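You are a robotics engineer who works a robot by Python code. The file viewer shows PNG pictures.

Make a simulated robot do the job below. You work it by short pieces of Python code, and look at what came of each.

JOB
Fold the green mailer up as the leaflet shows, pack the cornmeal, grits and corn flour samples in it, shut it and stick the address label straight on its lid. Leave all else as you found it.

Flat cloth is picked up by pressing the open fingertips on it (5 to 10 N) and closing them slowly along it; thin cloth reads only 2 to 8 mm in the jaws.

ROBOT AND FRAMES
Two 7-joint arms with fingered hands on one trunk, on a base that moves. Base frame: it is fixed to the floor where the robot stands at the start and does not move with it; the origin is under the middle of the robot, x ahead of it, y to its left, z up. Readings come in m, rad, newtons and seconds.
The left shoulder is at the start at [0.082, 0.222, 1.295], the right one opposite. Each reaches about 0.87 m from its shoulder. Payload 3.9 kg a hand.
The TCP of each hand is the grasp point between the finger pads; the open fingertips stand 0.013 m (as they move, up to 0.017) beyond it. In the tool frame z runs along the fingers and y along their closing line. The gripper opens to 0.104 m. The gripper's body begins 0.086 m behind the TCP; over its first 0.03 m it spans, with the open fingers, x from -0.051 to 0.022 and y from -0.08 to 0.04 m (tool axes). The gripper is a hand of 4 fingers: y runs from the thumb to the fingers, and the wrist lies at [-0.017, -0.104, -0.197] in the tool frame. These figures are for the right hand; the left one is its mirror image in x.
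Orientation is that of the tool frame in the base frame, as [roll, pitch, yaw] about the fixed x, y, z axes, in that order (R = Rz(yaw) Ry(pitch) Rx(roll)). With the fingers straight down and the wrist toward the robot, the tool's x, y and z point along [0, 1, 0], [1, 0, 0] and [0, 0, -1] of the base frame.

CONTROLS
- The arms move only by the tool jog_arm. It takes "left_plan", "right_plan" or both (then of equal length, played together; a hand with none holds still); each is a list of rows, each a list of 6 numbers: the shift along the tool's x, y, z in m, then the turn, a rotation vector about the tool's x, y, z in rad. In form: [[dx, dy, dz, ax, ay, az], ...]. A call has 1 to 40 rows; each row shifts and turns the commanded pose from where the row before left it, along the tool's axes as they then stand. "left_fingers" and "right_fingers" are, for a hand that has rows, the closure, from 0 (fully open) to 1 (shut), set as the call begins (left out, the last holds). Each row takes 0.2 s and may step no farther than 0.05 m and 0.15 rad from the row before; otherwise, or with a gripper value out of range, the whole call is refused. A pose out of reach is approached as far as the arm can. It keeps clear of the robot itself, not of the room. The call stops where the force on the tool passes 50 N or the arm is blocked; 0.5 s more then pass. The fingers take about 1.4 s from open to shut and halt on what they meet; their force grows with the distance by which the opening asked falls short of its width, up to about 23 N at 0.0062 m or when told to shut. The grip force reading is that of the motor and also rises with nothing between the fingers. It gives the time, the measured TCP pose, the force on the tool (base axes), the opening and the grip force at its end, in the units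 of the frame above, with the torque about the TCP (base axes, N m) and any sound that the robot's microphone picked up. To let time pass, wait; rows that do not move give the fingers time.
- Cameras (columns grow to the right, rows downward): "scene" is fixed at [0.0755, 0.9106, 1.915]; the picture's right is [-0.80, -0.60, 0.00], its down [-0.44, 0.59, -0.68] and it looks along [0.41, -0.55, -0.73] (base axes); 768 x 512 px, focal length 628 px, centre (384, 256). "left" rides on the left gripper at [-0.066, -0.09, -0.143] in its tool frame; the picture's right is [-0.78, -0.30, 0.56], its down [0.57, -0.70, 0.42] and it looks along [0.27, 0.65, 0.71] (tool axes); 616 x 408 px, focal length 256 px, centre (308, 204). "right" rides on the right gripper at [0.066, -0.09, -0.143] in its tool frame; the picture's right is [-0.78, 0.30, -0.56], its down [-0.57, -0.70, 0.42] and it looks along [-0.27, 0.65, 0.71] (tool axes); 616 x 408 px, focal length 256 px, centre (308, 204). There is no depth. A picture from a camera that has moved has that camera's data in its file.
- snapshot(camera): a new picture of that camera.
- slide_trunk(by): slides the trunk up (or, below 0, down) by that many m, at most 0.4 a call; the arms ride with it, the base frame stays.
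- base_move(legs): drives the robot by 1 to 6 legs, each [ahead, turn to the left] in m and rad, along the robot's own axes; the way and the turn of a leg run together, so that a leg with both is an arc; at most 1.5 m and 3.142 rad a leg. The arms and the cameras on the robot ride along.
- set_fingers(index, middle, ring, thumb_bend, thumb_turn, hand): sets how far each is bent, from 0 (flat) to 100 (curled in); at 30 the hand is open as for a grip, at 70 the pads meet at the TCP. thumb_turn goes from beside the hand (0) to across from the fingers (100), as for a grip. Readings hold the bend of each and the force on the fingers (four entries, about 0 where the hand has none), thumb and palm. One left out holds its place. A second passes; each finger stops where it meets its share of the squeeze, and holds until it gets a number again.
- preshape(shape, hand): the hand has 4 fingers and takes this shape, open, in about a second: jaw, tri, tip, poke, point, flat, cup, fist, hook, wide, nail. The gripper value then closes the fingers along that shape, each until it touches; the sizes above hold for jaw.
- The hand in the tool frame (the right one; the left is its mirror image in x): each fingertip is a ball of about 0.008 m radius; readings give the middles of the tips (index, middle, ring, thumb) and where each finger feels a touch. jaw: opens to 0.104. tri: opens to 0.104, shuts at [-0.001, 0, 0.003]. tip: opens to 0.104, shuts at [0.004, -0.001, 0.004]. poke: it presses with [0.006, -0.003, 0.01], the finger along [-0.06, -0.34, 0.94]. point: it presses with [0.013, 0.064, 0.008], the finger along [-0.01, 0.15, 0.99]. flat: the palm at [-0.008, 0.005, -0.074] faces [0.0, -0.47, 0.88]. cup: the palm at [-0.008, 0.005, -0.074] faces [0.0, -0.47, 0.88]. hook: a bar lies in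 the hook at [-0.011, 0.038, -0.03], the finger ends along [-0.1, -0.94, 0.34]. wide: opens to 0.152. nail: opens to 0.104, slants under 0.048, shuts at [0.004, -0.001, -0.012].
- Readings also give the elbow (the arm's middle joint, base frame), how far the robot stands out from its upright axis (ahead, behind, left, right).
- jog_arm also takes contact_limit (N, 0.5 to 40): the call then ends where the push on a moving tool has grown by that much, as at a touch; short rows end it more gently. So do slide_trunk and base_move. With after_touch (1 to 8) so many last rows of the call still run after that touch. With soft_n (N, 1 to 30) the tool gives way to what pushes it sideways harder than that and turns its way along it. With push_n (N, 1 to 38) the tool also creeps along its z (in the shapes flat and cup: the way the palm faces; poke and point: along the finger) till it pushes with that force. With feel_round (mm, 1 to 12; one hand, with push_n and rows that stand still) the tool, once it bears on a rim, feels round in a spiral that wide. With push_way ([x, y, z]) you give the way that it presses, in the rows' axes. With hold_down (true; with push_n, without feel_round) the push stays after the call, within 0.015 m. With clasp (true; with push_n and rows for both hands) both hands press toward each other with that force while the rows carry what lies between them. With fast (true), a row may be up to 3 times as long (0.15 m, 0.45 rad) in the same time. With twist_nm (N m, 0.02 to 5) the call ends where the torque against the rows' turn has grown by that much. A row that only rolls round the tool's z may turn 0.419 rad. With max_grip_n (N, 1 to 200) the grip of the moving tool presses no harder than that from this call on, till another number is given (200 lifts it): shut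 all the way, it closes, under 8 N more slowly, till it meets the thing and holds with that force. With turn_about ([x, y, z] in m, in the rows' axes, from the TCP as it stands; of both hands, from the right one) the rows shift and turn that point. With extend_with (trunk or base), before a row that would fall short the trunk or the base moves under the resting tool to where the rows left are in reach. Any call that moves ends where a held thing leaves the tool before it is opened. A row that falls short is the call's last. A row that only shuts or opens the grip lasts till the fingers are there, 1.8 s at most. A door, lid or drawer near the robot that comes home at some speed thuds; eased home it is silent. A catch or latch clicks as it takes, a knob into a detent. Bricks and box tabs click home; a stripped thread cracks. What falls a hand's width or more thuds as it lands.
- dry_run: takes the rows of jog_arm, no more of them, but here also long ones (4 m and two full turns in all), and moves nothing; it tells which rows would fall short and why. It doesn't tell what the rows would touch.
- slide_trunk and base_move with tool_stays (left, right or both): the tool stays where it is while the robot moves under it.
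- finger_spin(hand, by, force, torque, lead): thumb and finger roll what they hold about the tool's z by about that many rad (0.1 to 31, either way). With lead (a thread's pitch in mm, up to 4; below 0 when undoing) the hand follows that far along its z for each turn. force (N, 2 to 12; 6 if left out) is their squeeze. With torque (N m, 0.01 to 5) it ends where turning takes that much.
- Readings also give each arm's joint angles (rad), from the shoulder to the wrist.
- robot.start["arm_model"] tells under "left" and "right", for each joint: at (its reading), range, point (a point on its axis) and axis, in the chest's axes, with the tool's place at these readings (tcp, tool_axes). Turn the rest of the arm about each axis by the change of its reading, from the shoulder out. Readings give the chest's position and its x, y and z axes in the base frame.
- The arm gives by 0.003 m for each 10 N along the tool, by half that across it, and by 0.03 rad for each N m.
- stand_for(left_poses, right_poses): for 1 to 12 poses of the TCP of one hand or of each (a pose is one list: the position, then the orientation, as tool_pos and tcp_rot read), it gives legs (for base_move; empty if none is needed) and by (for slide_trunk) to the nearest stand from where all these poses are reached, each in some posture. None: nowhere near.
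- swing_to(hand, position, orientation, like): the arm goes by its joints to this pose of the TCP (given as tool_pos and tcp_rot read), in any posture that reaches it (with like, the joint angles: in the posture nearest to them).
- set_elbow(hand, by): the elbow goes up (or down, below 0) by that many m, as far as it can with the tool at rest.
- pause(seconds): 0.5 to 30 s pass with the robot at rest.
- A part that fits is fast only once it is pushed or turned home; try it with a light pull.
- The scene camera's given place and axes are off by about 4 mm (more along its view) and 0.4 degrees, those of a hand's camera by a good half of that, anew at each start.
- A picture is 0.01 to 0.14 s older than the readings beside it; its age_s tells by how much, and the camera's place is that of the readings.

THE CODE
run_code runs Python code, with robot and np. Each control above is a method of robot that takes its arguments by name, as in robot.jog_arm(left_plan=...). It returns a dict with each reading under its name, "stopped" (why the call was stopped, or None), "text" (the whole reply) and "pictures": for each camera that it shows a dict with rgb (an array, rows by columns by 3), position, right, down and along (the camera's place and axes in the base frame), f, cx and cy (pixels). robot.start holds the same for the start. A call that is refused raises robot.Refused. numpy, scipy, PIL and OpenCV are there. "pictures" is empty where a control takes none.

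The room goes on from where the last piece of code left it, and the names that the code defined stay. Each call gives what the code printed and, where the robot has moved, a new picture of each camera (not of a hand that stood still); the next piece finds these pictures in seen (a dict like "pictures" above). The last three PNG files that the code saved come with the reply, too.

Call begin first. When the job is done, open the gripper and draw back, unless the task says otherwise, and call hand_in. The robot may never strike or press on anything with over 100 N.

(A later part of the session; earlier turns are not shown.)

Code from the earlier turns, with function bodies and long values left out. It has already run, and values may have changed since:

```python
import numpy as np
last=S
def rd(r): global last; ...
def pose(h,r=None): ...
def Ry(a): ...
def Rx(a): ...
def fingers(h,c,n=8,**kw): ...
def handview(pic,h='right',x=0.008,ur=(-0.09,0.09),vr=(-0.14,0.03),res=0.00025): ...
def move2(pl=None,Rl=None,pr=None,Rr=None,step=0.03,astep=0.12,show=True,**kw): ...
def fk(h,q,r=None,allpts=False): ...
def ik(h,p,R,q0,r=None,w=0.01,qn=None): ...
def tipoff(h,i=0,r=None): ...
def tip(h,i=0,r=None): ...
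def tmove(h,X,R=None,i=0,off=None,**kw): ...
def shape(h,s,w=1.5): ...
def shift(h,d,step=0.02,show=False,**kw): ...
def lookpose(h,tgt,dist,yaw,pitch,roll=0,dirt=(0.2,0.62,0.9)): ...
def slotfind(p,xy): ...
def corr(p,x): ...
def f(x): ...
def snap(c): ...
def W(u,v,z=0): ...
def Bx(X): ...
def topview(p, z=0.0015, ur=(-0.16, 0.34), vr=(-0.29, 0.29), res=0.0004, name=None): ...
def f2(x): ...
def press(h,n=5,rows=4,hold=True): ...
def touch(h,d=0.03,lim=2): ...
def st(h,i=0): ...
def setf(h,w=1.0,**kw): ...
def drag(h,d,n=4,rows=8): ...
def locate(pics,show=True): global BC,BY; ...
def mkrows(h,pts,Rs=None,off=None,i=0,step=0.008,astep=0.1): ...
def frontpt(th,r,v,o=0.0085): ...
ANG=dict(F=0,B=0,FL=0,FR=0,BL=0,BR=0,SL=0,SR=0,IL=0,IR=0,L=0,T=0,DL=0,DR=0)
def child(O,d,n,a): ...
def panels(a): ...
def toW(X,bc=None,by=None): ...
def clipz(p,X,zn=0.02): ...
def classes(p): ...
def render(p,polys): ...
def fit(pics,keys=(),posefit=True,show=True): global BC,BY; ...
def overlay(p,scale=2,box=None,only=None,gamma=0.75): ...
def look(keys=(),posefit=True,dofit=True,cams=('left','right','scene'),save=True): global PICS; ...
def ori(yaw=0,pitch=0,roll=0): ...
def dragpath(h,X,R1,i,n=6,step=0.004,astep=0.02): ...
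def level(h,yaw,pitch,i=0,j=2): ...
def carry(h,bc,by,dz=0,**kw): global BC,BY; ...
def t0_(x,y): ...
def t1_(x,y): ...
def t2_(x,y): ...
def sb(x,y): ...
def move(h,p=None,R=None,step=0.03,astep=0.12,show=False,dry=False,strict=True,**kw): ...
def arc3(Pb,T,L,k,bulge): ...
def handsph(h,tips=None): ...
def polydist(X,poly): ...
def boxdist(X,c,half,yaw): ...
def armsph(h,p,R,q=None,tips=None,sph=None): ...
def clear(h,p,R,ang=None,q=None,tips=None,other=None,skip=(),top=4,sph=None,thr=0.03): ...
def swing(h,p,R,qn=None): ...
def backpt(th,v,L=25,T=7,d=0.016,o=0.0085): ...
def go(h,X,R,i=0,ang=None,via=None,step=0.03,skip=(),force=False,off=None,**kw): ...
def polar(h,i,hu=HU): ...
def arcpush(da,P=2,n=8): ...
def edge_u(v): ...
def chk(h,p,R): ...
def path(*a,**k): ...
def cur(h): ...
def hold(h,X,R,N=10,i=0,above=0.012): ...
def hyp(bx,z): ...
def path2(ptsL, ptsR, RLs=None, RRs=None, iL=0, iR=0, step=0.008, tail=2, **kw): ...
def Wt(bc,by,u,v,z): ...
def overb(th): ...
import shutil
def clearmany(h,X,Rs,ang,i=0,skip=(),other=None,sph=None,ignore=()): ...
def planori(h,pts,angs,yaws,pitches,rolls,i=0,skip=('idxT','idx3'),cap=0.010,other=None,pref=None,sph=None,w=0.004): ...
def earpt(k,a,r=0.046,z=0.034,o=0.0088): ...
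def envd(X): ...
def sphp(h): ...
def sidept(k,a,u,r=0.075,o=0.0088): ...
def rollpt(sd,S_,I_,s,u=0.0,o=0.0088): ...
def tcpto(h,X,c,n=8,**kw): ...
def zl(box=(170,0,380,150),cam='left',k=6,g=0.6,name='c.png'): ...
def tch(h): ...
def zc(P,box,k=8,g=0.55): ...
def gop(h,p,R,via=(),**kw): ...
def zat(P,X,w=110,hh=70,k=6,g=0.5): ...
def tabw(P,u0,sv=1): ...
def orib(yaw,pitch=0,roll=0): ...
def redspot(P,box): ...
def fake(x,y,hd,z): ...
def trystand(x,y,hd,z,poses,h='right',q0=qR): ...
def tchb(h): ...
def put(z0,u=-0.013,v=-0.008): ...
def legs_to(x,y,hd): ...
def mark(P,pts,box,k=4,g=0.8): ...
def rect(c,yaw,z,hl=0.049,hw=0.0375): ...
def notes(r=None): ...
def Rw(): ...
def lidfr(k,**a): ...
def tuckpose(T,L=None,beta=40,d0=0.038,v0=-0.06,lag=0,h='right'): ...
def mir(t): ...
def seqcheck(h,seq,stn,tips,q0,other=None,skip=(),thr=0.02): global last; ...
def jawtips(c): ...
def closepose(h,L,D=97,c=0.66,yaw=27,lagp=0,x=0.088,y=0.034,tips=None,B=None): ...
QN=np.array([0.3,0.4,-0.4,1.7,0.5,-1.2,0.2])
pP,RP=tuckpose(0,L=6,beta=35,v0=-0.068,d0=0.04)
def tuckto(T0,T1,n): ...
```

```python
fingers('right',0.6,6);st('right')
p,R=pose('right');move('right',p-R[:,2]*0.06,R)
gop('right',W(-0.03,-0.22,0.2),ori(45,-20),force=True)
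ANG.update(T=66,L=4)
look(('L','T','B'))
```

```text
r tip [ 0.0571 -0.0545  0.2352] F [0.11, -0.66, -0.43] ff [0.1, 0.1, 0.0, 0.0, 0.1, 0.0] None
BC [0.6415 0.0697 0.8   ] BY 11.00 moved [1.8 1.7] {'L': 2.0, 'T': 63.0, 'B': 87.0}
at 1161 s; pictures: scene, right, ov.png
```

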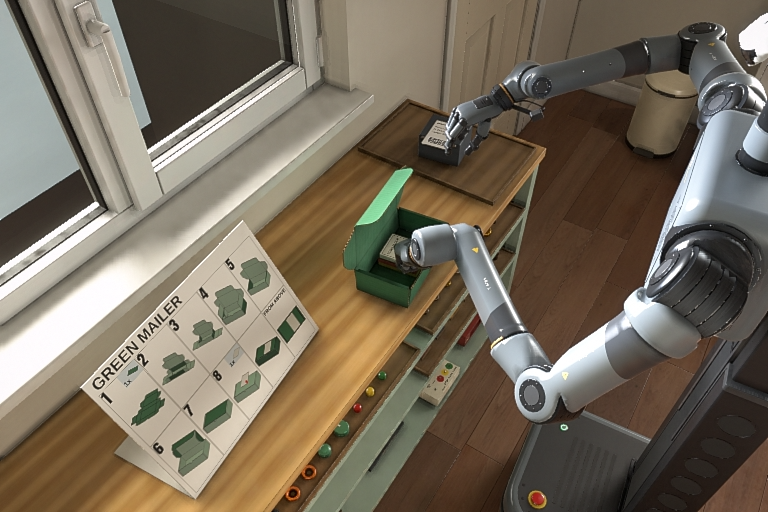

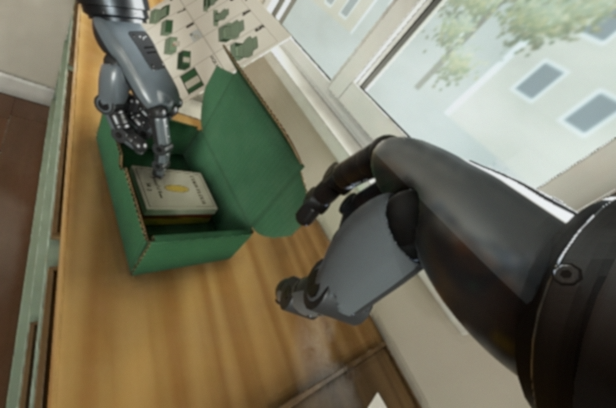

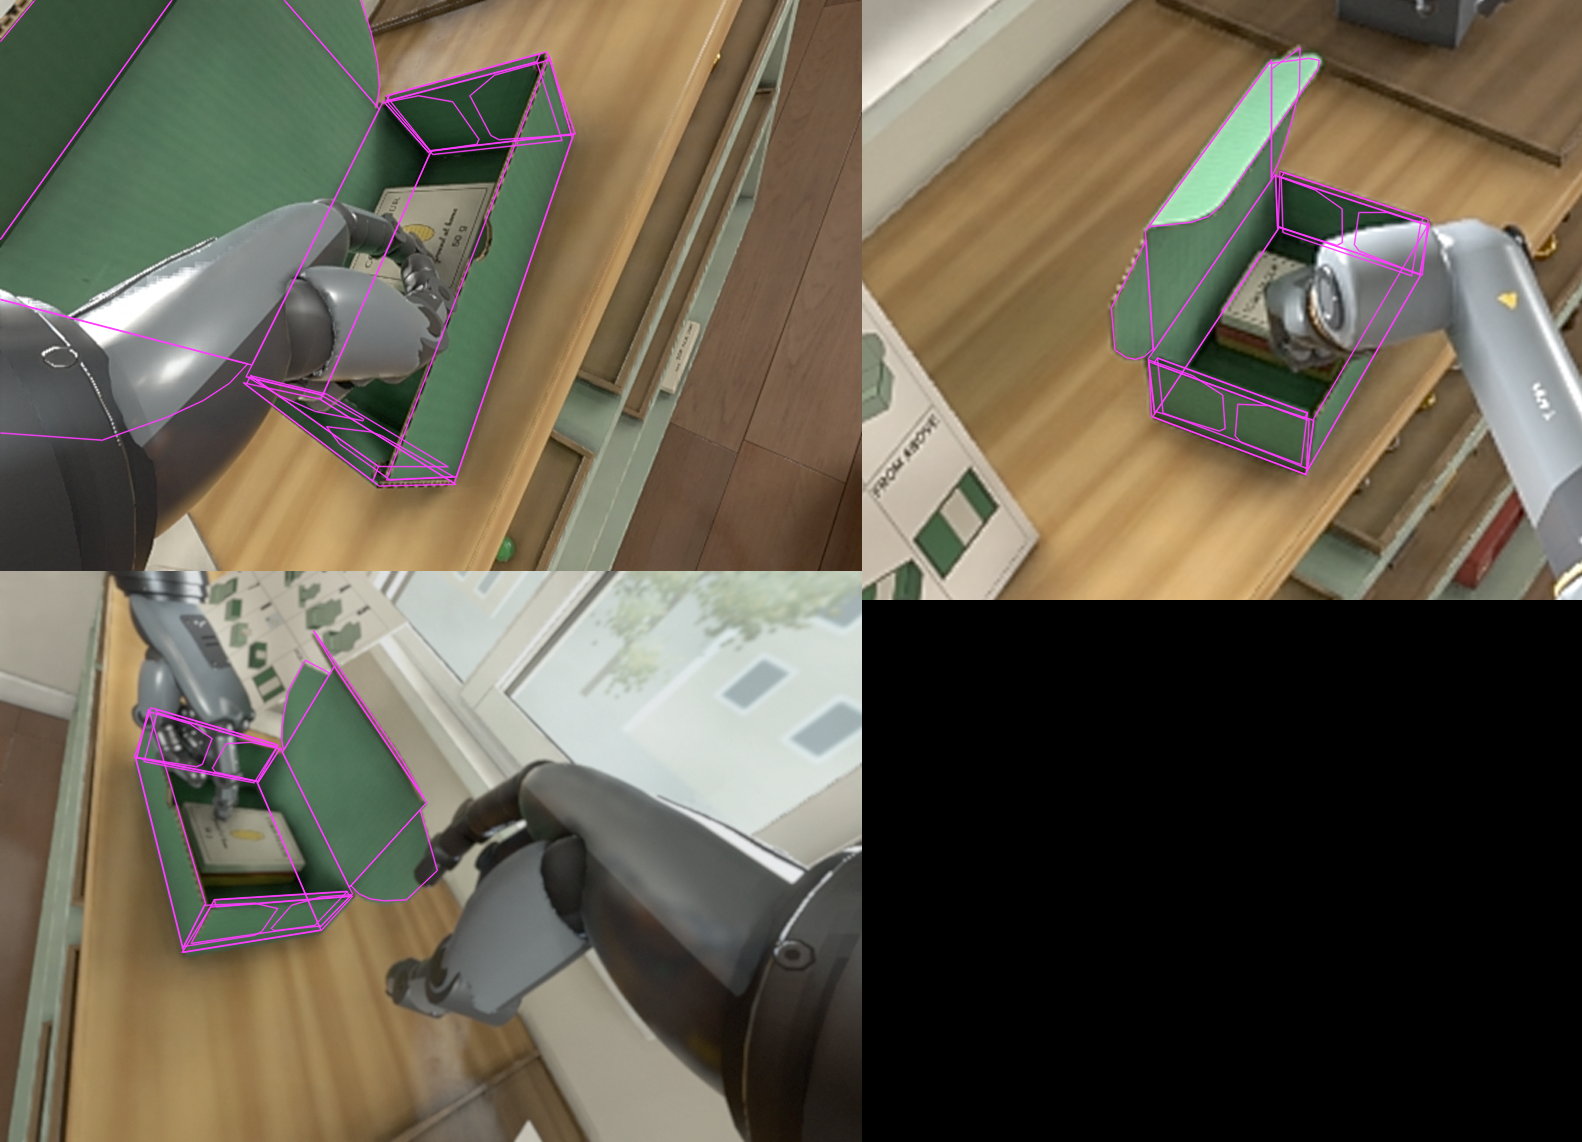

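```python
shape('right','point',1.5)
shift('left',[0,0,0.008])
go('left',W(-0.02,-0.022,0.053),ori(-45,4),i=0,force=True)
touch('left');press('left',12,rows=10);st('left')
def dustpt(sd,D,th,x=0.064,y=0.041,o=0.009):
    O,d,n,e=lidfr('D'+sd,**{'L':ANG['L']+th,'D'+sd:D});return W(*(O+e*x+d*y-n*o))
seqD=[(-8,0),(0,0),(12,8),(25,16),(38,21),(55,16),(70,10),(82,4),(90,0)]
h='right';off=tipoff(h,0);q=np.array(last[h+'_joint angles']);sph=handsph(h)
for D,th in seqD:
    R=ori(80,-15);p=dustpt('R',D,th)-R@off;q,e1,e2=ik(h,p,R,q)
    print(D,np.round(Bx(dustpt('R',D,th)),3),round(e1,3),np.round(q,2),clear(h,p,R,{'DR':max(D,0),'L':ANG['L']+th},q,other=cur('left'),sph=sph,top=5))
p,R=pose('left');print(clear('left',p,R,{'L':ANG['L']+22},np.array(last['left_joint angles'])))
```

```text
l tip [-0.0169 -0.0256  0.0446] F [-1.59, 1.41, 9.42] ff [13.5, 0.0, 0.0, 0.0, 0.0, 0.0] None
-8 [ 0.084 -0.144  0.127] 0.015 [ 1.12  0.47 -0.38  0.36  1.61 -1.37 -1.61] DR-idx1:3
0 [ 0.078 -0.146  0.127] 0.013 [ 1.12  0.47 -0.35  0.36  1.59 -1.39 -1.62] DR-idx2:-2
12 [ 0.06  -0.147  0.127] 0.005 [ 1.11  0.47 -0.33  0.36  1.58 -1.44 -1.62] DR-idxT:0
25 [ 0.042 -0.146  0.123] 0.0 [ 1.19  0.44 -0.33  0.16  1.59 -1.47 -1.73] DR-idxT:0
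38 [ 0.029 -0.143  0.117] 0.003 [ 1.24  0.45 -1.05  0.08  2.31 -1.45 -1.78] DR-idxT:0
55 [ 0.024 -0.136  0.118] 0.006 [ 1.26  0.44 -1.56  0.08  2.81 -1.45 -1.79] DR-idxT:0
70 [ 0.023 -0.127  0.121] 0.008 [ 1.27  0.43 -1.56  0.08  2.81 -1.45 -1.78] DR-idxT:0
82 [ 0.025 -0.12   0.125] 0.008 [ 1.28  0.42 -1.56  0.08  2.81 -1.45 -1.77] DR-idxT:0
90 [ 0.028 -0.114  0.128] 0.008 [ 1.29  0.42 -1.56  0.08  2.81 -1.44 -1.76] DR-idxT:0
F-th2:4 T-cuff:12
at 1170 s; pictures: scene, right, left
```

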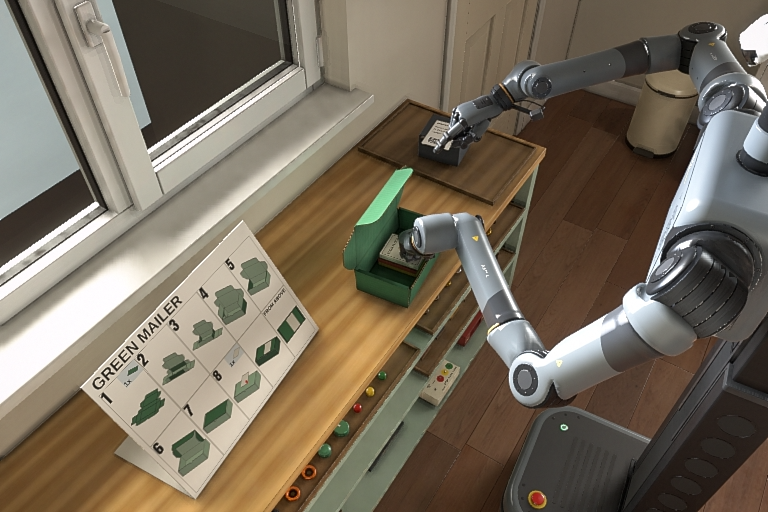

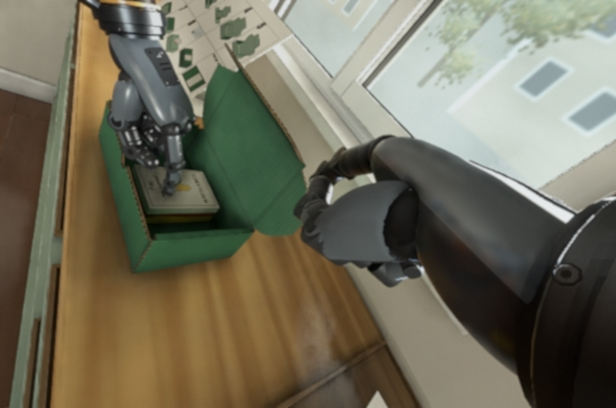

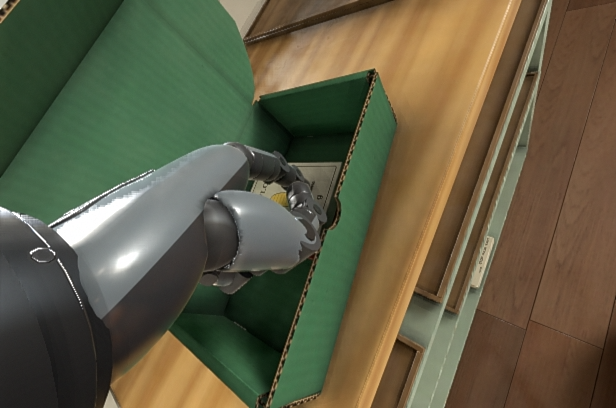

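```python
for yaw,pt,ro in ((50,-10,0),(55,-20,0),(60,-10,0),(60,-25,0),(65,-35,0),(50,-10,-15),(50,-10,15),(40,0,-20),(40,0,20)):
    out=[];q=QN.copy()
    for D,th in seqD[1::3]+seqD[-1:]:
        R=ori(yaw,pt,ro);p=dustpt('R',D,th)-R@off;q,e1,e2=ik(h,p,R,q)
        out.append('%d q4=%.2f %s'%(D,q[3],clear(h,p,R,{'DR':max(D,0),'L':ANG['L']+th},q,other=cur('left'),sph=sph,top=2,skip=('idxT',),thr=0.012)))
    print(yaw,pt,ro,out)
```

```text
50 -10 0 ['0 q4=1.32 DR-idx1:-7', '38 q4=1.56 DR-idx3:2', '82 q4=1.61 DR-idx3:1', '90 q4=1.61 DR-idx3:1']
55 -20 0 ['0 q4=1.18 DR-idx2:-8', '38 q4=1.44 DR-idx3:2', '82 q4=1.51 DR-idx3:2', '90 q4=1.51 DR-idx3:3']
60 -10 0 ['0 q4=1.09 DR-idx1:-6', '38 q4=1.38 DR-idx3:3', '82 q4=1.45 DR-idx3:2', '90 q4=1.45 DR-idx3:2']
60 -25 0 ['0 q4=0.99 DR-idx2:-7', '38 q4=1.30 DR-idx3:3', '82 q4=1.38 DR-idx3:3', '90 q4=1.38 DR-idx3:3']
65 -35 0 ['0 q4=0.43 DR-idx2:-4', '38 q4=1.02 DR-idx3:3', '82 q4=1.14 DR-idx3:4', '90 q4=1.14 DR-idx3:4']
50 -10 -15 ['0 q4=1.55 DR-idx2:-8', '38 q4=1.75 DR-idx2:0', '82 q4=1.79 DR-idx2:-1', '90 q4=1.79 DR-idx2:0']
50 -10 15 ['0 q4=0.94 DR-idx2:0', '38 q4=1.28 DR-idx3:4', '82 q4=1.36 DR-idx3:3', '90 q4=1.35 DR-idx3:3']
40 0 -20 ['0 q4=1.64 DR-idx2:-9', '38 q4=1.83 DR-idx1:-4', '82 q4=1.85 DR-idx1:-5', '90 q4=1.84 DR-idx1:-4']
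40 0 20 ['0 q4=1.06 DR-idx3:1', '38 q4=1.37 DR-idx3:4', '82 q4=1.43 DR-idx3:3', '90 q4=1.43 DR-idx3:2']
at 1170 s; pictures: none, as the robot has not moved
```

```python
Rd=ori(50,-10,15)
go('right',dustpt('R',-10,0),Rd,i=0,via=[W(0.0,-0.22,0.17),W(0.088,-0.195,0.135)])
for D,th in seqD[1:6]:
    path('right',[dustpt('R',D,th)],[Rd],i=0,step=0.004);print(D,end=' ');st('right')
L0=ANG['L'];ANG.update(DR=55,L=L0+14)
look(('L','DR'));L1=ANG['L'];ANG['L']=L0
```

```text
0 r tip [ 0.0779 -0.1451  0.1253] F [0.7, -0.6, 0.7] ff [0.3, 0.0, 0.0, 0.0, 0.0, 0.0] None
12 r tip [ 0.062  -0.1465  0.1273] F [1.6, 0.5, -0.3] ff [1.5, 0.1, 0.0, 0.0, 0.1, 0.1] None
25 r tip [ 0.0423 -0.1464  0.1244] F [0.5, 0.6, 1.5] ff [2.2, 0.1, 0.0, 0.0, 0.1, 0.0] None
38 r tip [ 0.0298 -0.1421  0.1184] F [2.9, -0.7, 2.0] ff [3.8, 0.1, 0.0, 0.1, 0.0, 0.0] None
55 r tip [ 0.0243 -0.1386  0.117 ] F [4.8, -2.9, 3.1] ff [5.7, 0.1, 0.0, 0.1, 0.0, 0.1] None
BC [0.64   0.0697 0.8   ] BY 11.00 moved [-1.5  0.3] {'L': 23.0, 'DR': 51.0}
at 1179 s; pictures: scene, right, ov.png
```

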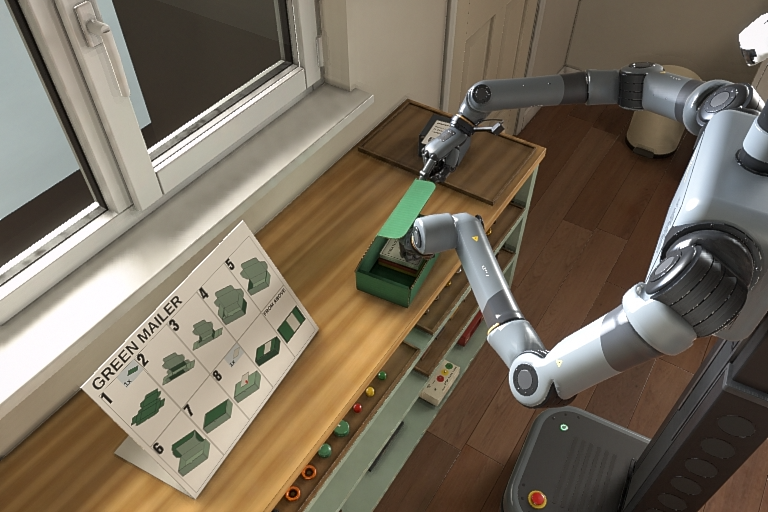

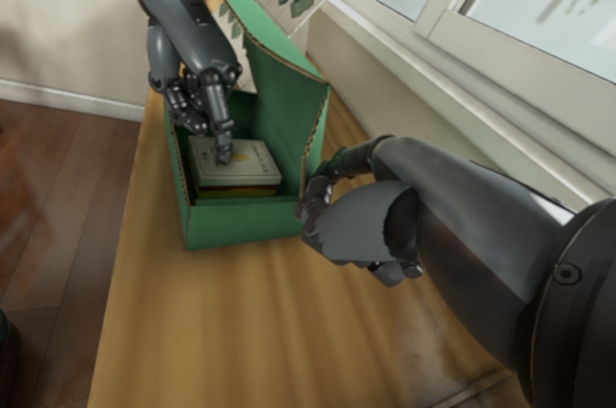

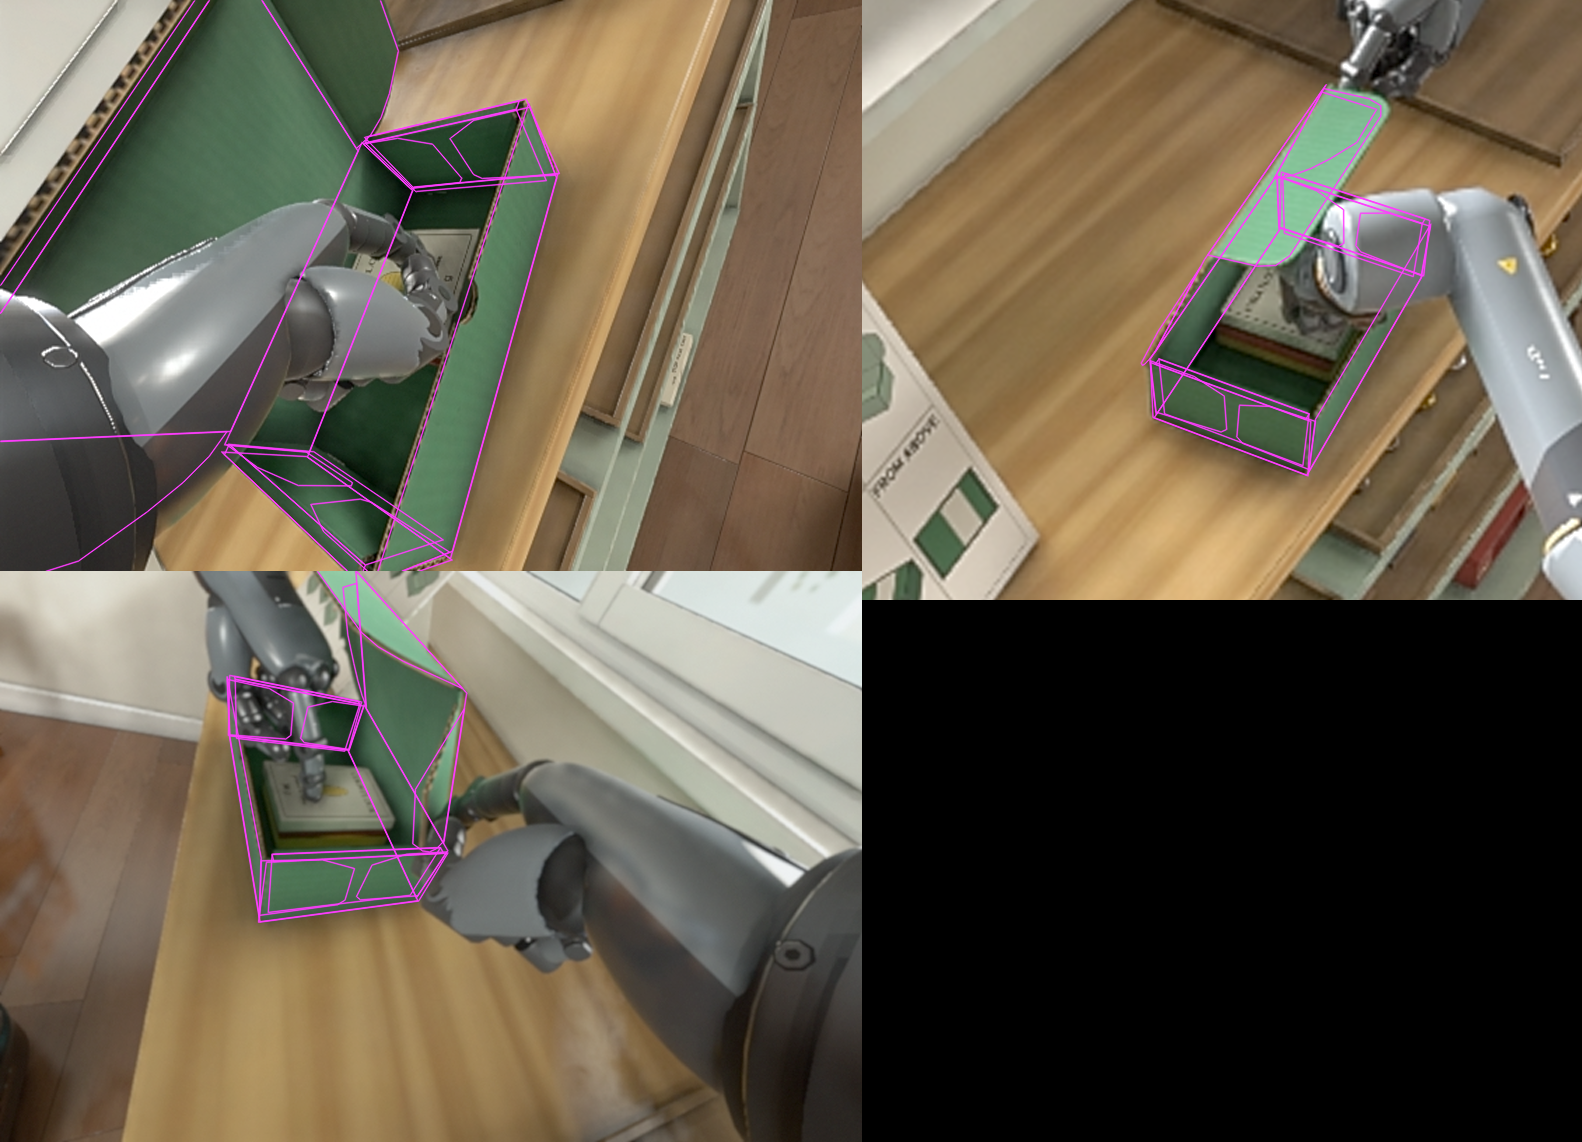

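```python
for D,th in seqD[6:]:
    path('right',[dustpt('R',D,th,y=0.039)],[Rd],i=0,step=0.004);print(D,end=' ');st('right');tch('right')
ANG.update(DR=88,L=L0+5)
look(('L','DR'));L1=ANG['L'];ANG['L']=L0
```

```text
70 r tip [ 0.0215 -0.125   0.1191] F [0.8, -2.8, 0.9] ff [2.9, 0.0, 0.1, 0.1, 0.0, 0.0] None
 touch 0 [ 0.0214 -0.1167  0.1153] tip [ 0.0215 -0.125   0.1191] 2.9
82 r tip [ 0.0263 -0.1208  0.1241] F [1.5, -2.1, -0.4] ff [2.3, 0.0, 0.0, 0.1, 0.0, 0.0] None
 touch 0 [ 0.0266 -0.1123  0.121 ] tip [ 0.0263 -0.1208  0.1241] 2.3
90 r tip [ 0.03   -0.1127  0.1304] F [-0.1, -3.2, -1.4] ff [2.7, 0.0, 0.1, 0.1, 0.1, 0.1] None
 touch 0 [ 0.03   -0.1028  0.1273] tip [ 0.03   -0.1127  0.1304] 2.7
BC [0.6405 0.0692 0.8   ] BY 11.40 moved [ 0.4 -0.6] {'L': 7.0, 'DR': 93.0}
at 1182 s; pictures: scene, right, ov.png
```

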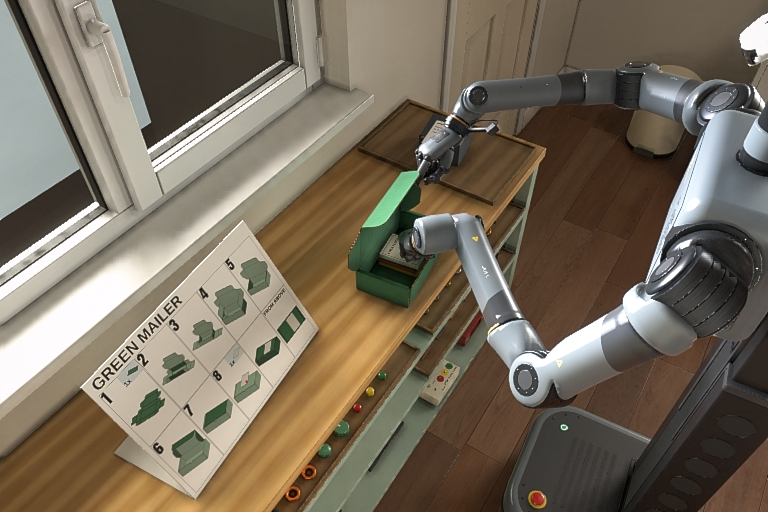

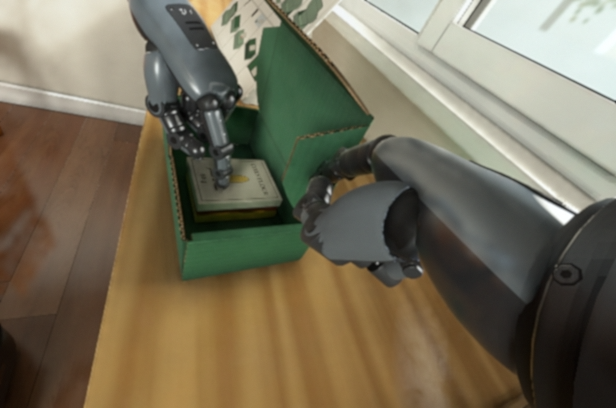

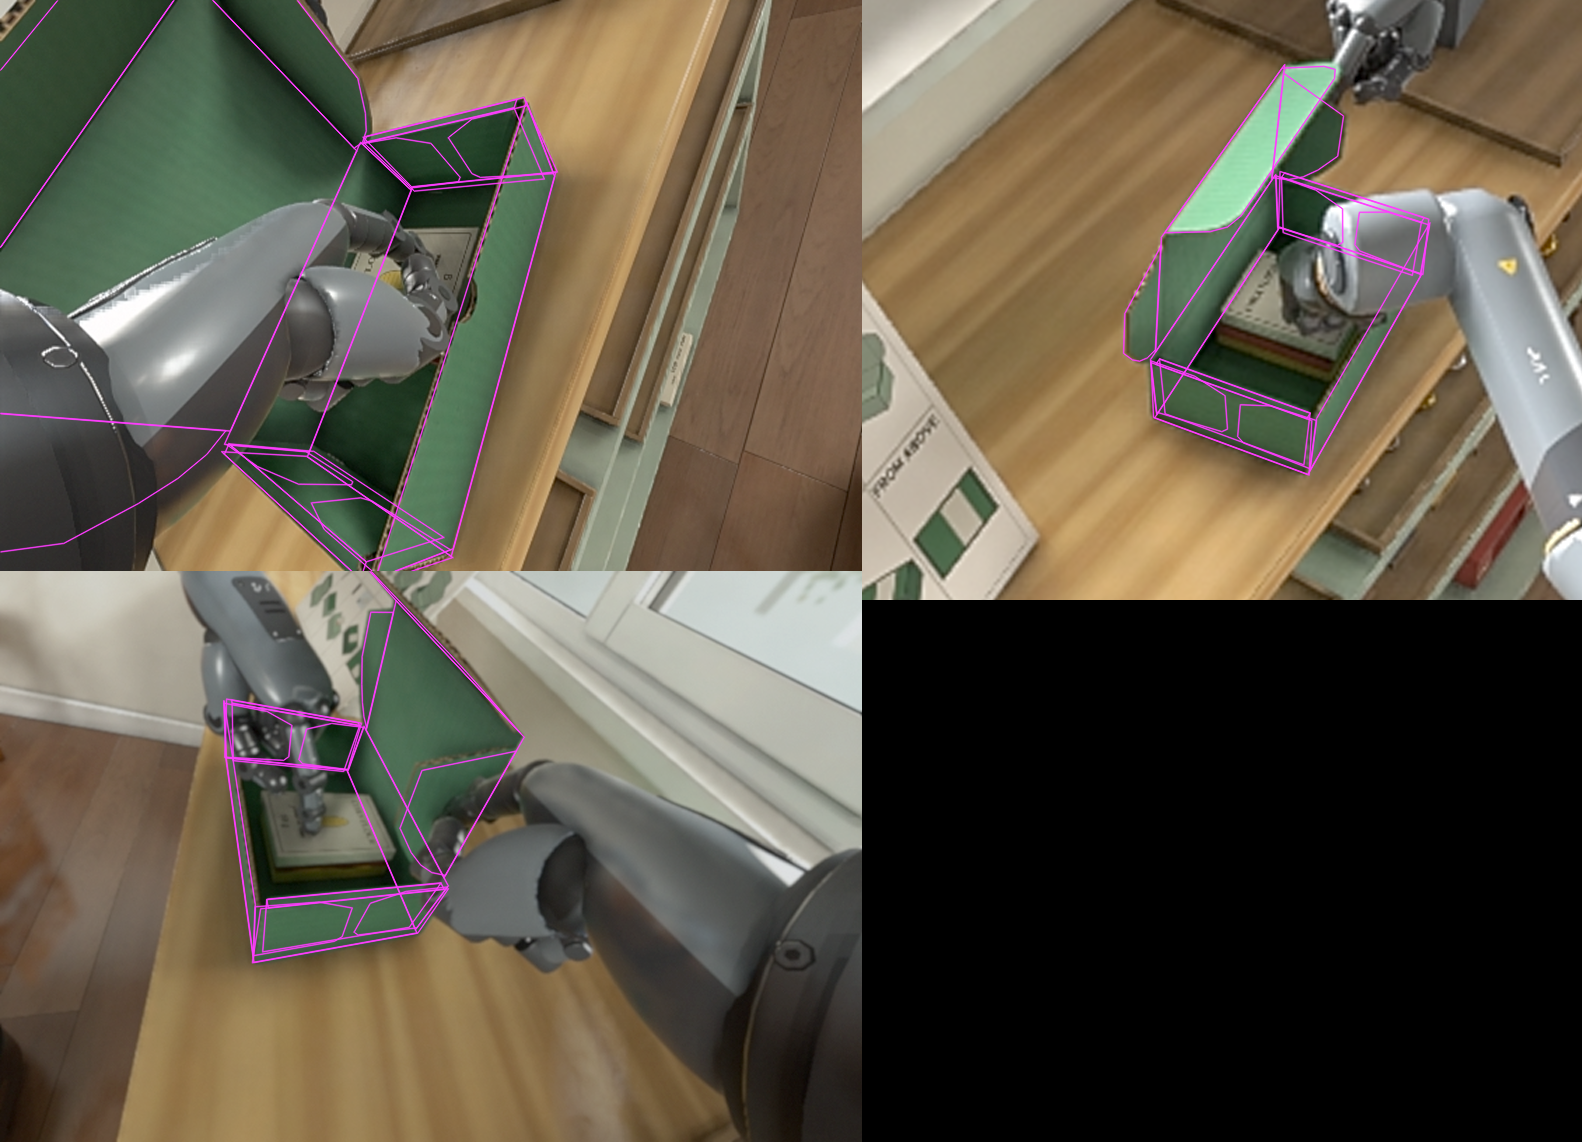

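```python
path('right',[W(0.036,-0.135,0.13),W(0.04,-0.16,0.135)],[Rd,Rd],i=0,step=0.005);st('right')
go('right',W(-0.05,-0.17,0.17),ori(45,4),i=0,via=[W(0.02,-0.18,0.16)],force=True)
shift('left',[0,0,0.01])
ANG.update(DR=57,L=5)
go('left',W(-0.06,0.17,0.16),ori(-45,0),i=0,via=[W(-0.03,-0.01,0.10)],force=True)
look(('L','DR','T'))
go('right',W(-0.02,0.012,0.054),ori(45,4),i=0,via=[W(-0.035,-0.03,0.12)],force=True)
touch('right');press('right',12,rows=10);st('right')
h='left';off=tipoff(h,0);q=np.array(last[h+'_joint angles']);sph=handsph(h);Rd=ori(-50,-10,-15)
for D,th in seqD:
    p=dustpt('L',D,th)-Rd@off;q,e1,e2=ik(h,p,Rd,q)
    print(D,np.round(Bx(dustpt('L',D,th)),3),round(e1,3),np.round(q,2),clear(h,p,Rd,{'DL':max(D,0),'L':ANG['L']+th},q,other=cur('right'),sph=sph,top=5))
```

```text
r tip [ 0.0399 -0.158   0.1345] F [0.3, -0.2, 0.9] ff [0.1, 0.1, 0.0, 0.0, 0.0, 0.0] None
BC [0.6415 0.0692 0.8   ] BY 11.00 moved [ 1.  -0.2] {'L': 11.0, 'DR': 63.0, 'T': 49.0}
r tip [-0.0192  0.0139  0.0438] F [-1.13, -2.47, 9.78] ff [11.2, 0.0, 0.1, 0.1, 0.1, 0.0] None
-8 [0.073 0.144 0.129] 0.0 [ 0.61  0.46 -0.14  1.25  1.22 -1.29 -0.63] DL-idxT:6
0 [0.068 0.146 0.128] 0.0 [ 0.58  0.46 -0.14  1.28  1.22 -1.29 -0.62] DL-idxT:0
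12 [0.05  0.147 0.125] 0.0 [ 0.52  0.47 -0.13  1.37  1.21 -1.3  -0.59] DL-idxT:0
25 [0.033 0.146 0.118] 0.0 [ 0.45  0.47 -0.13  1.45  1.2  -1.29 -0.57] DL-idxT:0
38 [0.021 0.143 0.111] 0.0 [ 0.41  0.47 -0.13  1.5   1.19 -1.28 -0.56] DL-idxT:0
55 [0.016 0.136 0.11 ] 0.0 [ 0.39  0.46 -0.14  1.53  1.17 -1.28 -0.55] DL-idxT:0
70 [0.014 0.127 0.113] 0.0 [ 0.39  0.45 -0.15  1.55  1.16 -1.28 -0.52] DL-idxT:0
82 [0.016 0.12  0.118] 0.0 [ 0.4   0.44 -0.16  1.56  1.15 -1.28 -0.5 ] DL-idxT:0
90 [0.018 0.114 0.121] 0.0 [ 0.41  0.44 -0.17  1.55  1.14 -1.27 -0.49] DL-idxT:0
at 1199 s; pictures: scene, right, left, ov.png
```

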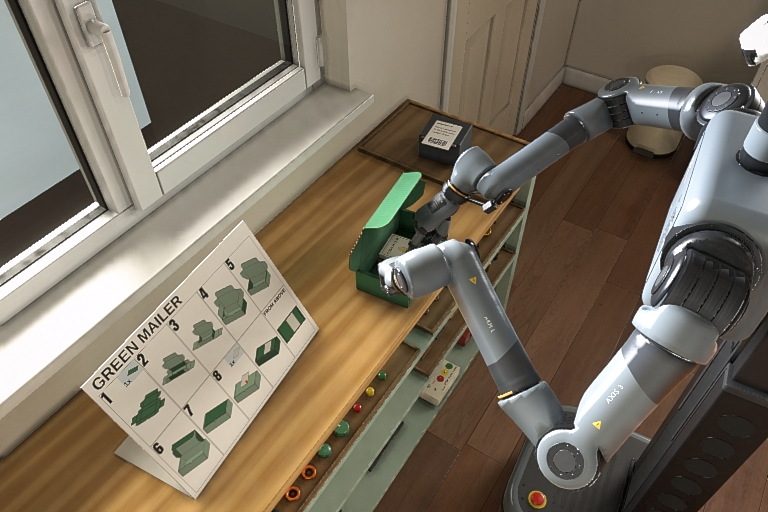

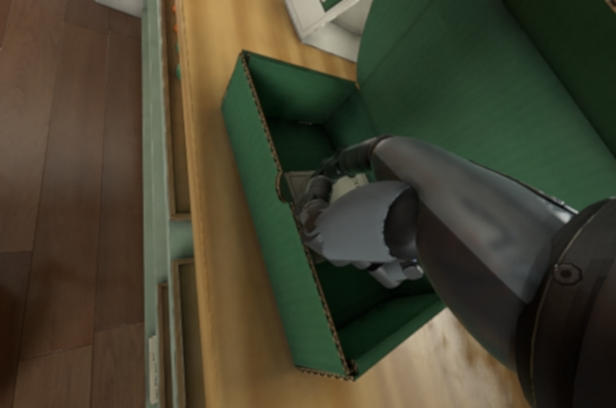

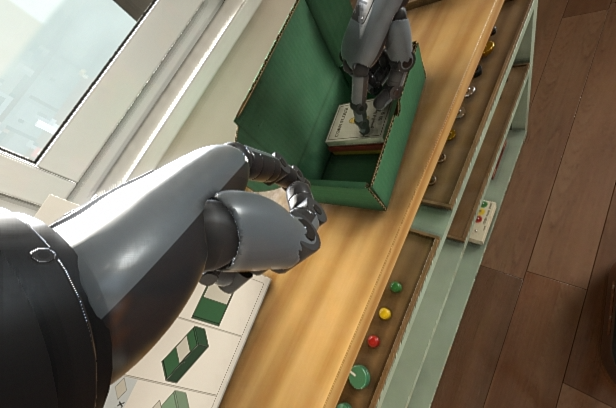

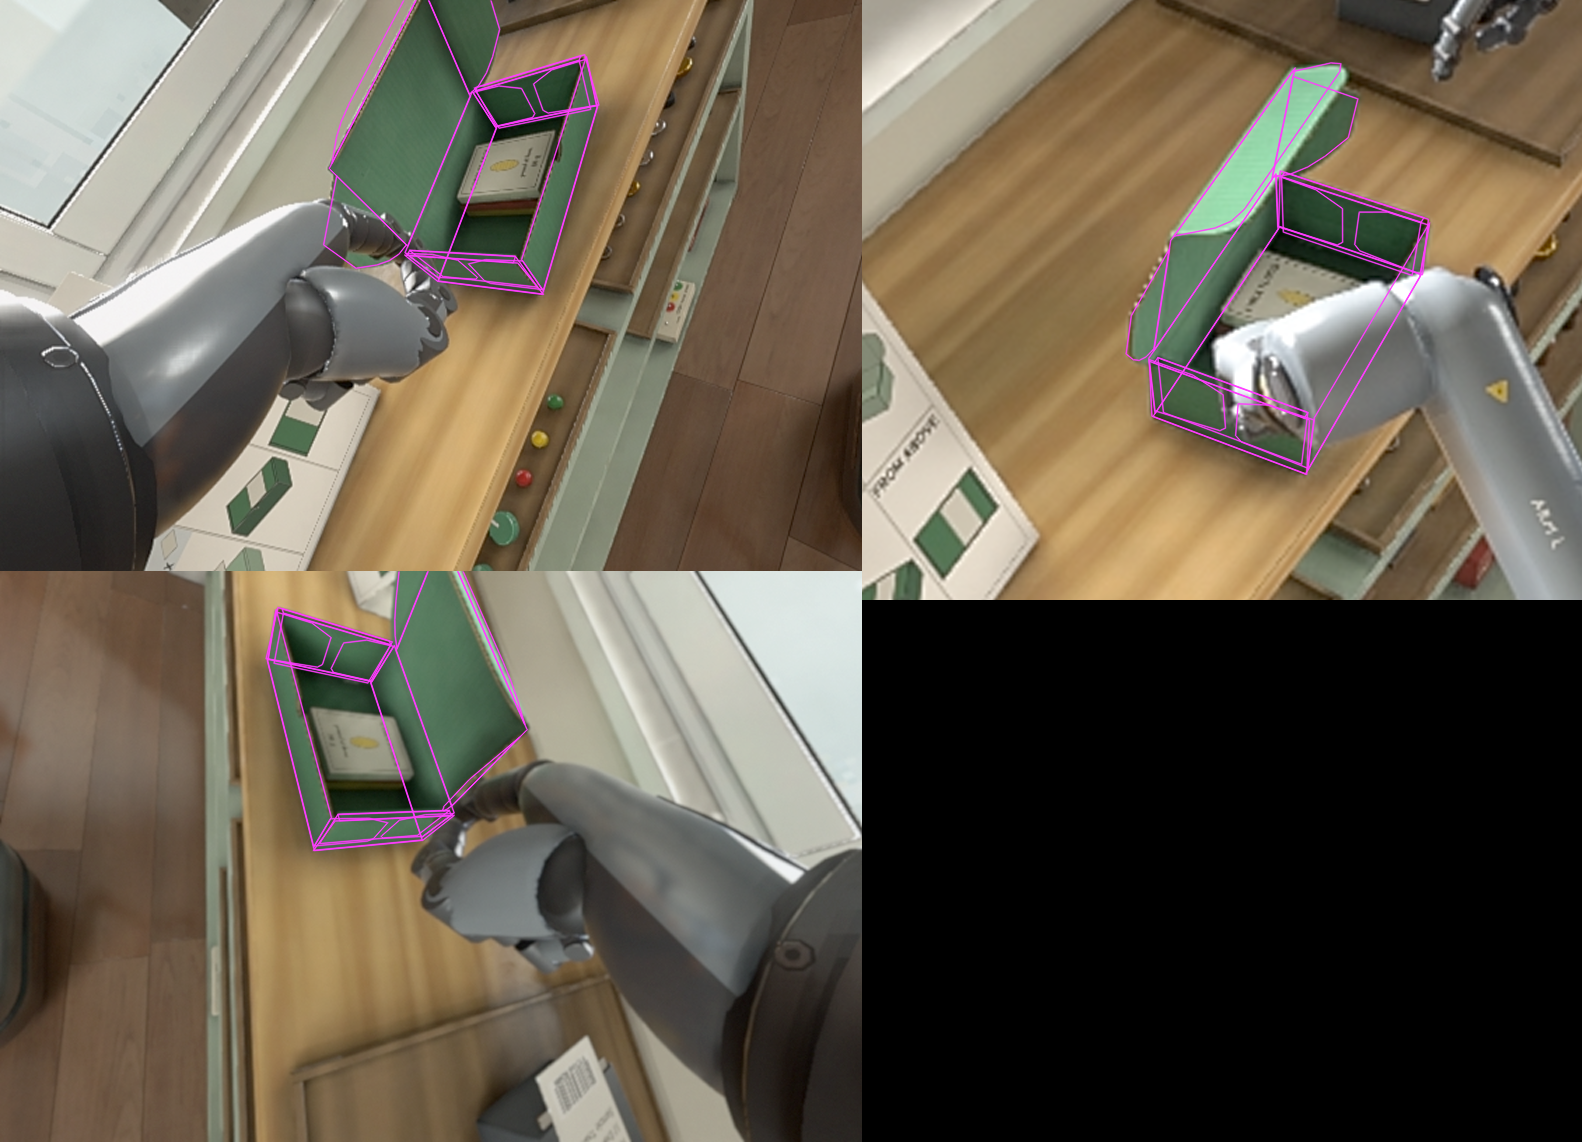

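```python
ANG.update(T=63,L=10,DR=60)
go('left',dustpt('L',-12,0),Rd,i=0,via=[W(0.0,0.21,0.16),W(0.08,0.195,0.135)])
ANG['L']=3
for D,th in [(5,6)]+seqD[2:]:
    path('left',[dustpt('L',D,th,y=0.040)],[Rd],i=0,step=0.004);print(D,end=' ');st('left')
tch('left')
ANG.update(DL=90,L=8)
look(('L','DL'))
```

```text
5 l tip [0.0671 0.1433 0.1281] F [0.6, 0.4, -1.2] ff [0.0, 0.1, 0.0, 0.0, 0.0, 0.0] None
12 l tip [0.0602 0.1454 0.1258] F [0.4, -0.2, 0.2] ff [0.6, 0.0, 0.1, 0.0, 0.1, 0.0] None
25 l tip [0.0443 0.1446 0.1217] F [2.6, 0.2, 1.4] ff [2.0, 0.0, 0.0, 0.0, 0.1, 0.0] None
38 l tip [0.0275 0.1444 0.1189] F [3.3, 0.7, 1.1] ff [2.7, 0.0, 0.0, 0.1, 0.1, 0.1] None
55 l tip [0.0235 0.1404 0.1171] F [2.1, 4.6, 3.0] ff [4.8, 0.0, 0.0, 0.1, 0.1, 0.0] None
70 l tip [0.0217 0.1228 0.1172] F [0.1, 3.0, -0.2] ff [2.6, 0.1, 0.0, 0.0, 0.0, 0.0] None
82 l tip [0.0247 0.1181 0.1265] F [-0.5, 2.4, -1.6] ff [2.6, 0.0, 0.1, 0.0, 0.0, 0.1] None
90 l tip [0.0272 0.1155 0.1281] F [-0.7, 2.0, -0.3] ff [2.5, 0.0, 0.0, 0.1, 0.1, 0.0] None
 touch 0 [0.0265 0.1058 0.1248] tip [0.0272 0.1155 0.1281] 2.5
BC [0.641  0.0707 0.8   ] BY 11.40 moved [-0.2  1.6] {'L': 8.0, 'DL': 89.0}
at 1212 s; pictures: scene, left, ov.png
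```

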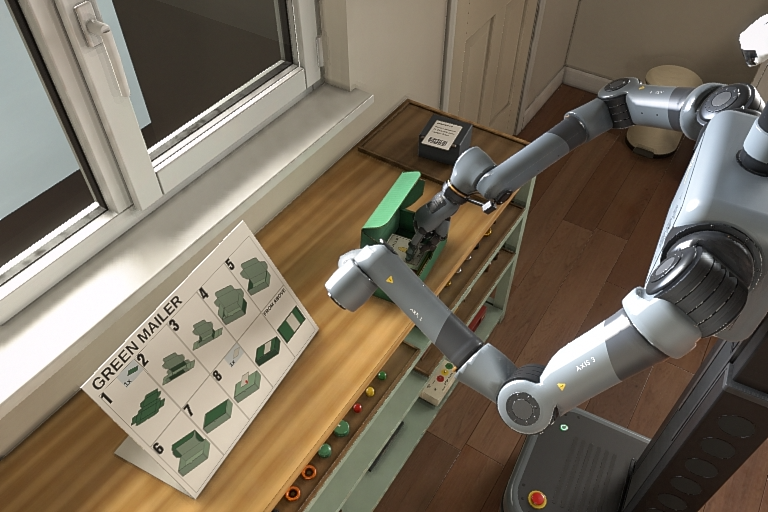

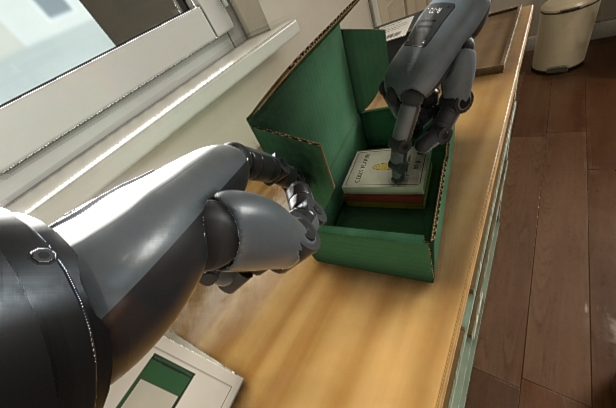

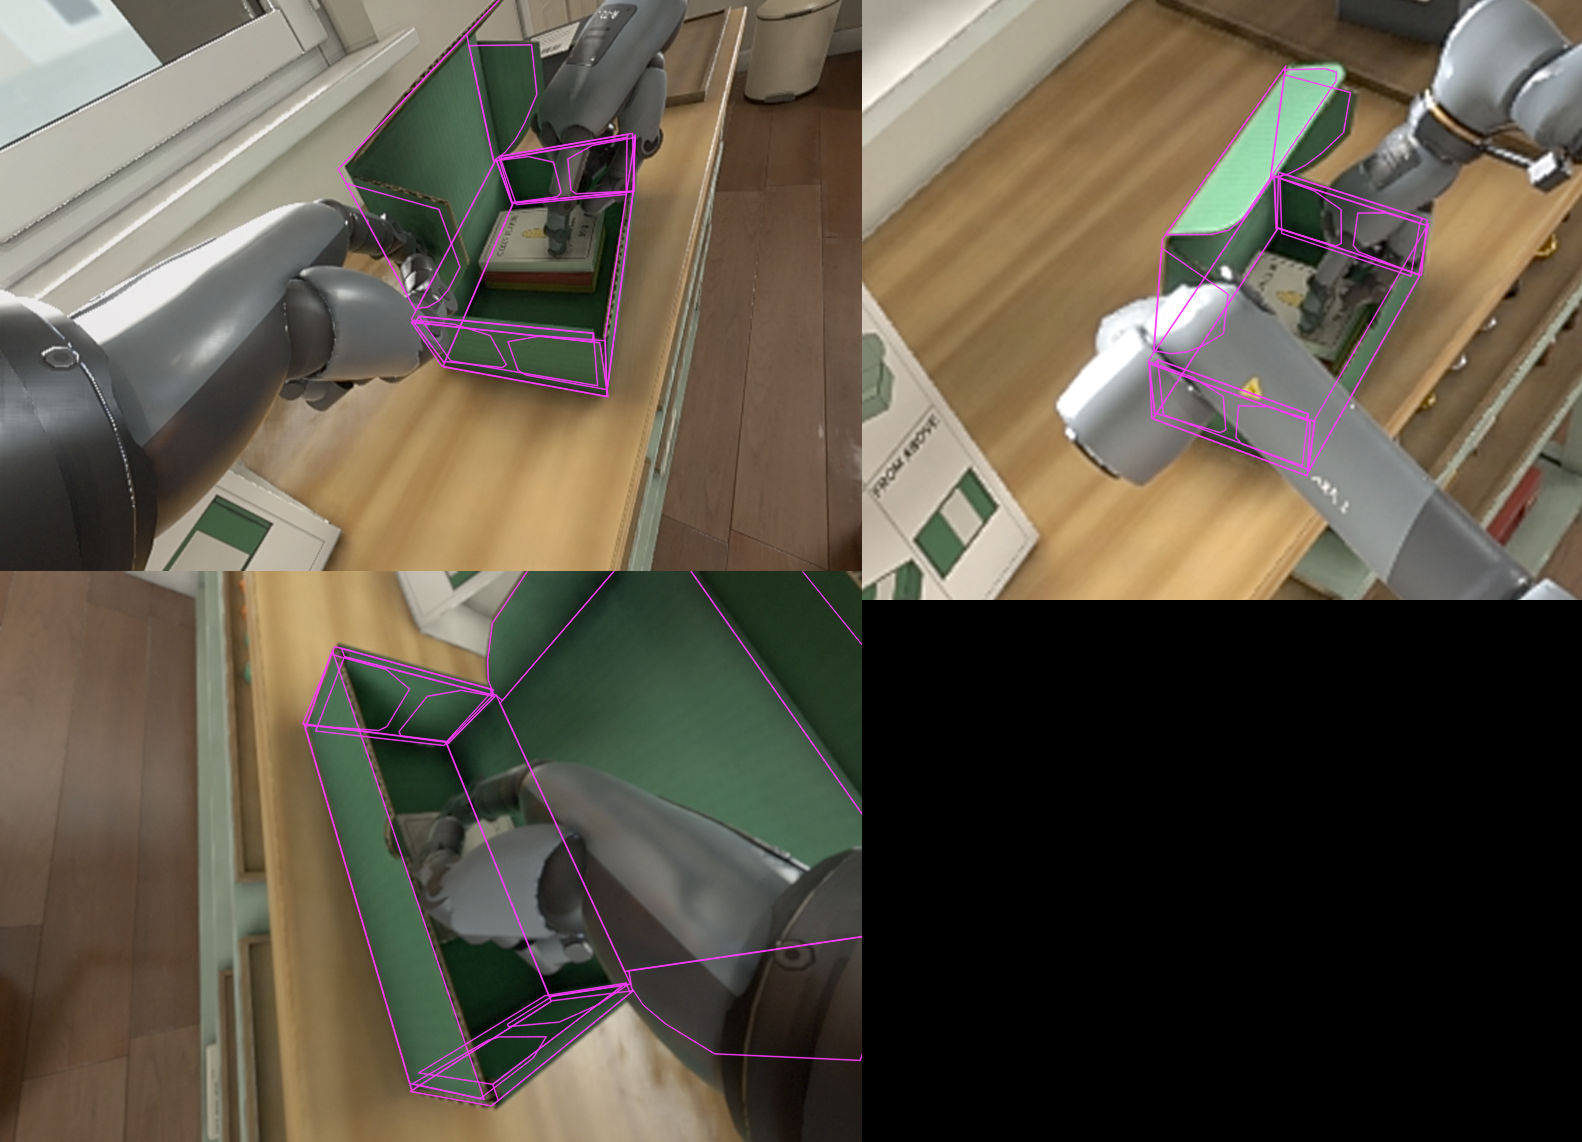

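```python
path('left',[W(0.034,0.137,0.13),W(0.038,0.162,0.135)],[Rd,Rd],i=0,step=0.005);st('left')
ANG.update(DL=56,L=9)
go('left',W(0.0,0.21,0.2),ori(-35,-5),i=0,via=[W(0.03,0.19,0.16)],force=True)
shift('right',[0,0,0.01])
go('right',W(-0.02,-0.21,0.2),ori(35,-5),i=0,via=[W(-0.04,-0.01,0.10),W(-0.05,-0.16,0.16)],force=True)
shape('left','jaw',0.5);shape('right','jaw',1.0)
rd(robot.jog_arm(left_plan=[[0]*6]*8,right_plan=[[0]*6]*8,left_fingers=0.66,right_fingers=0.66,max_grip_n=200))
print(last['left_fingertips'],last['right_fingertips'])
print(np.round(last['left_joint angles'],2),np.round(last['right_joint angles'],2))
look(('L','DL','DR','T'))
```

```text
l tip [0.0382 0.1605 0.135 ] F [0.1, -0.3, -0.3] ff [0.0, 0.0, 0.1, 0.0, 0.0, 0.1] None
[[-0.0086, 0.0242, 0.0052], [0.0113, 0.0259, 0.004], [0.0321, 0.0256, 0.0003], [-0.0002, -0.0265, 0.0031]] [[0.0086, 0.0251, 0.0047], [-0.0116, 0.0259, 0.0026], [-0.0319, 0.026, -0.0001], [0.0003, -0.0267, 0.0033]]
[ 0.23  0.67 -0.12  2.04  0.86 -1.34 -0.07] [ 0.8   1.56 -1.03  2.04  1.47 -0.56  0.06]
BC [0.64   0.0697 0.8   ] BY 11.00 moved [-1.2 -0.8] {'L': 9.0, 'DL': 75.0, 'DR': 67.0, 'T': 52.0}
at 1228 s; pictures: scene, right, left, ov.png
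```

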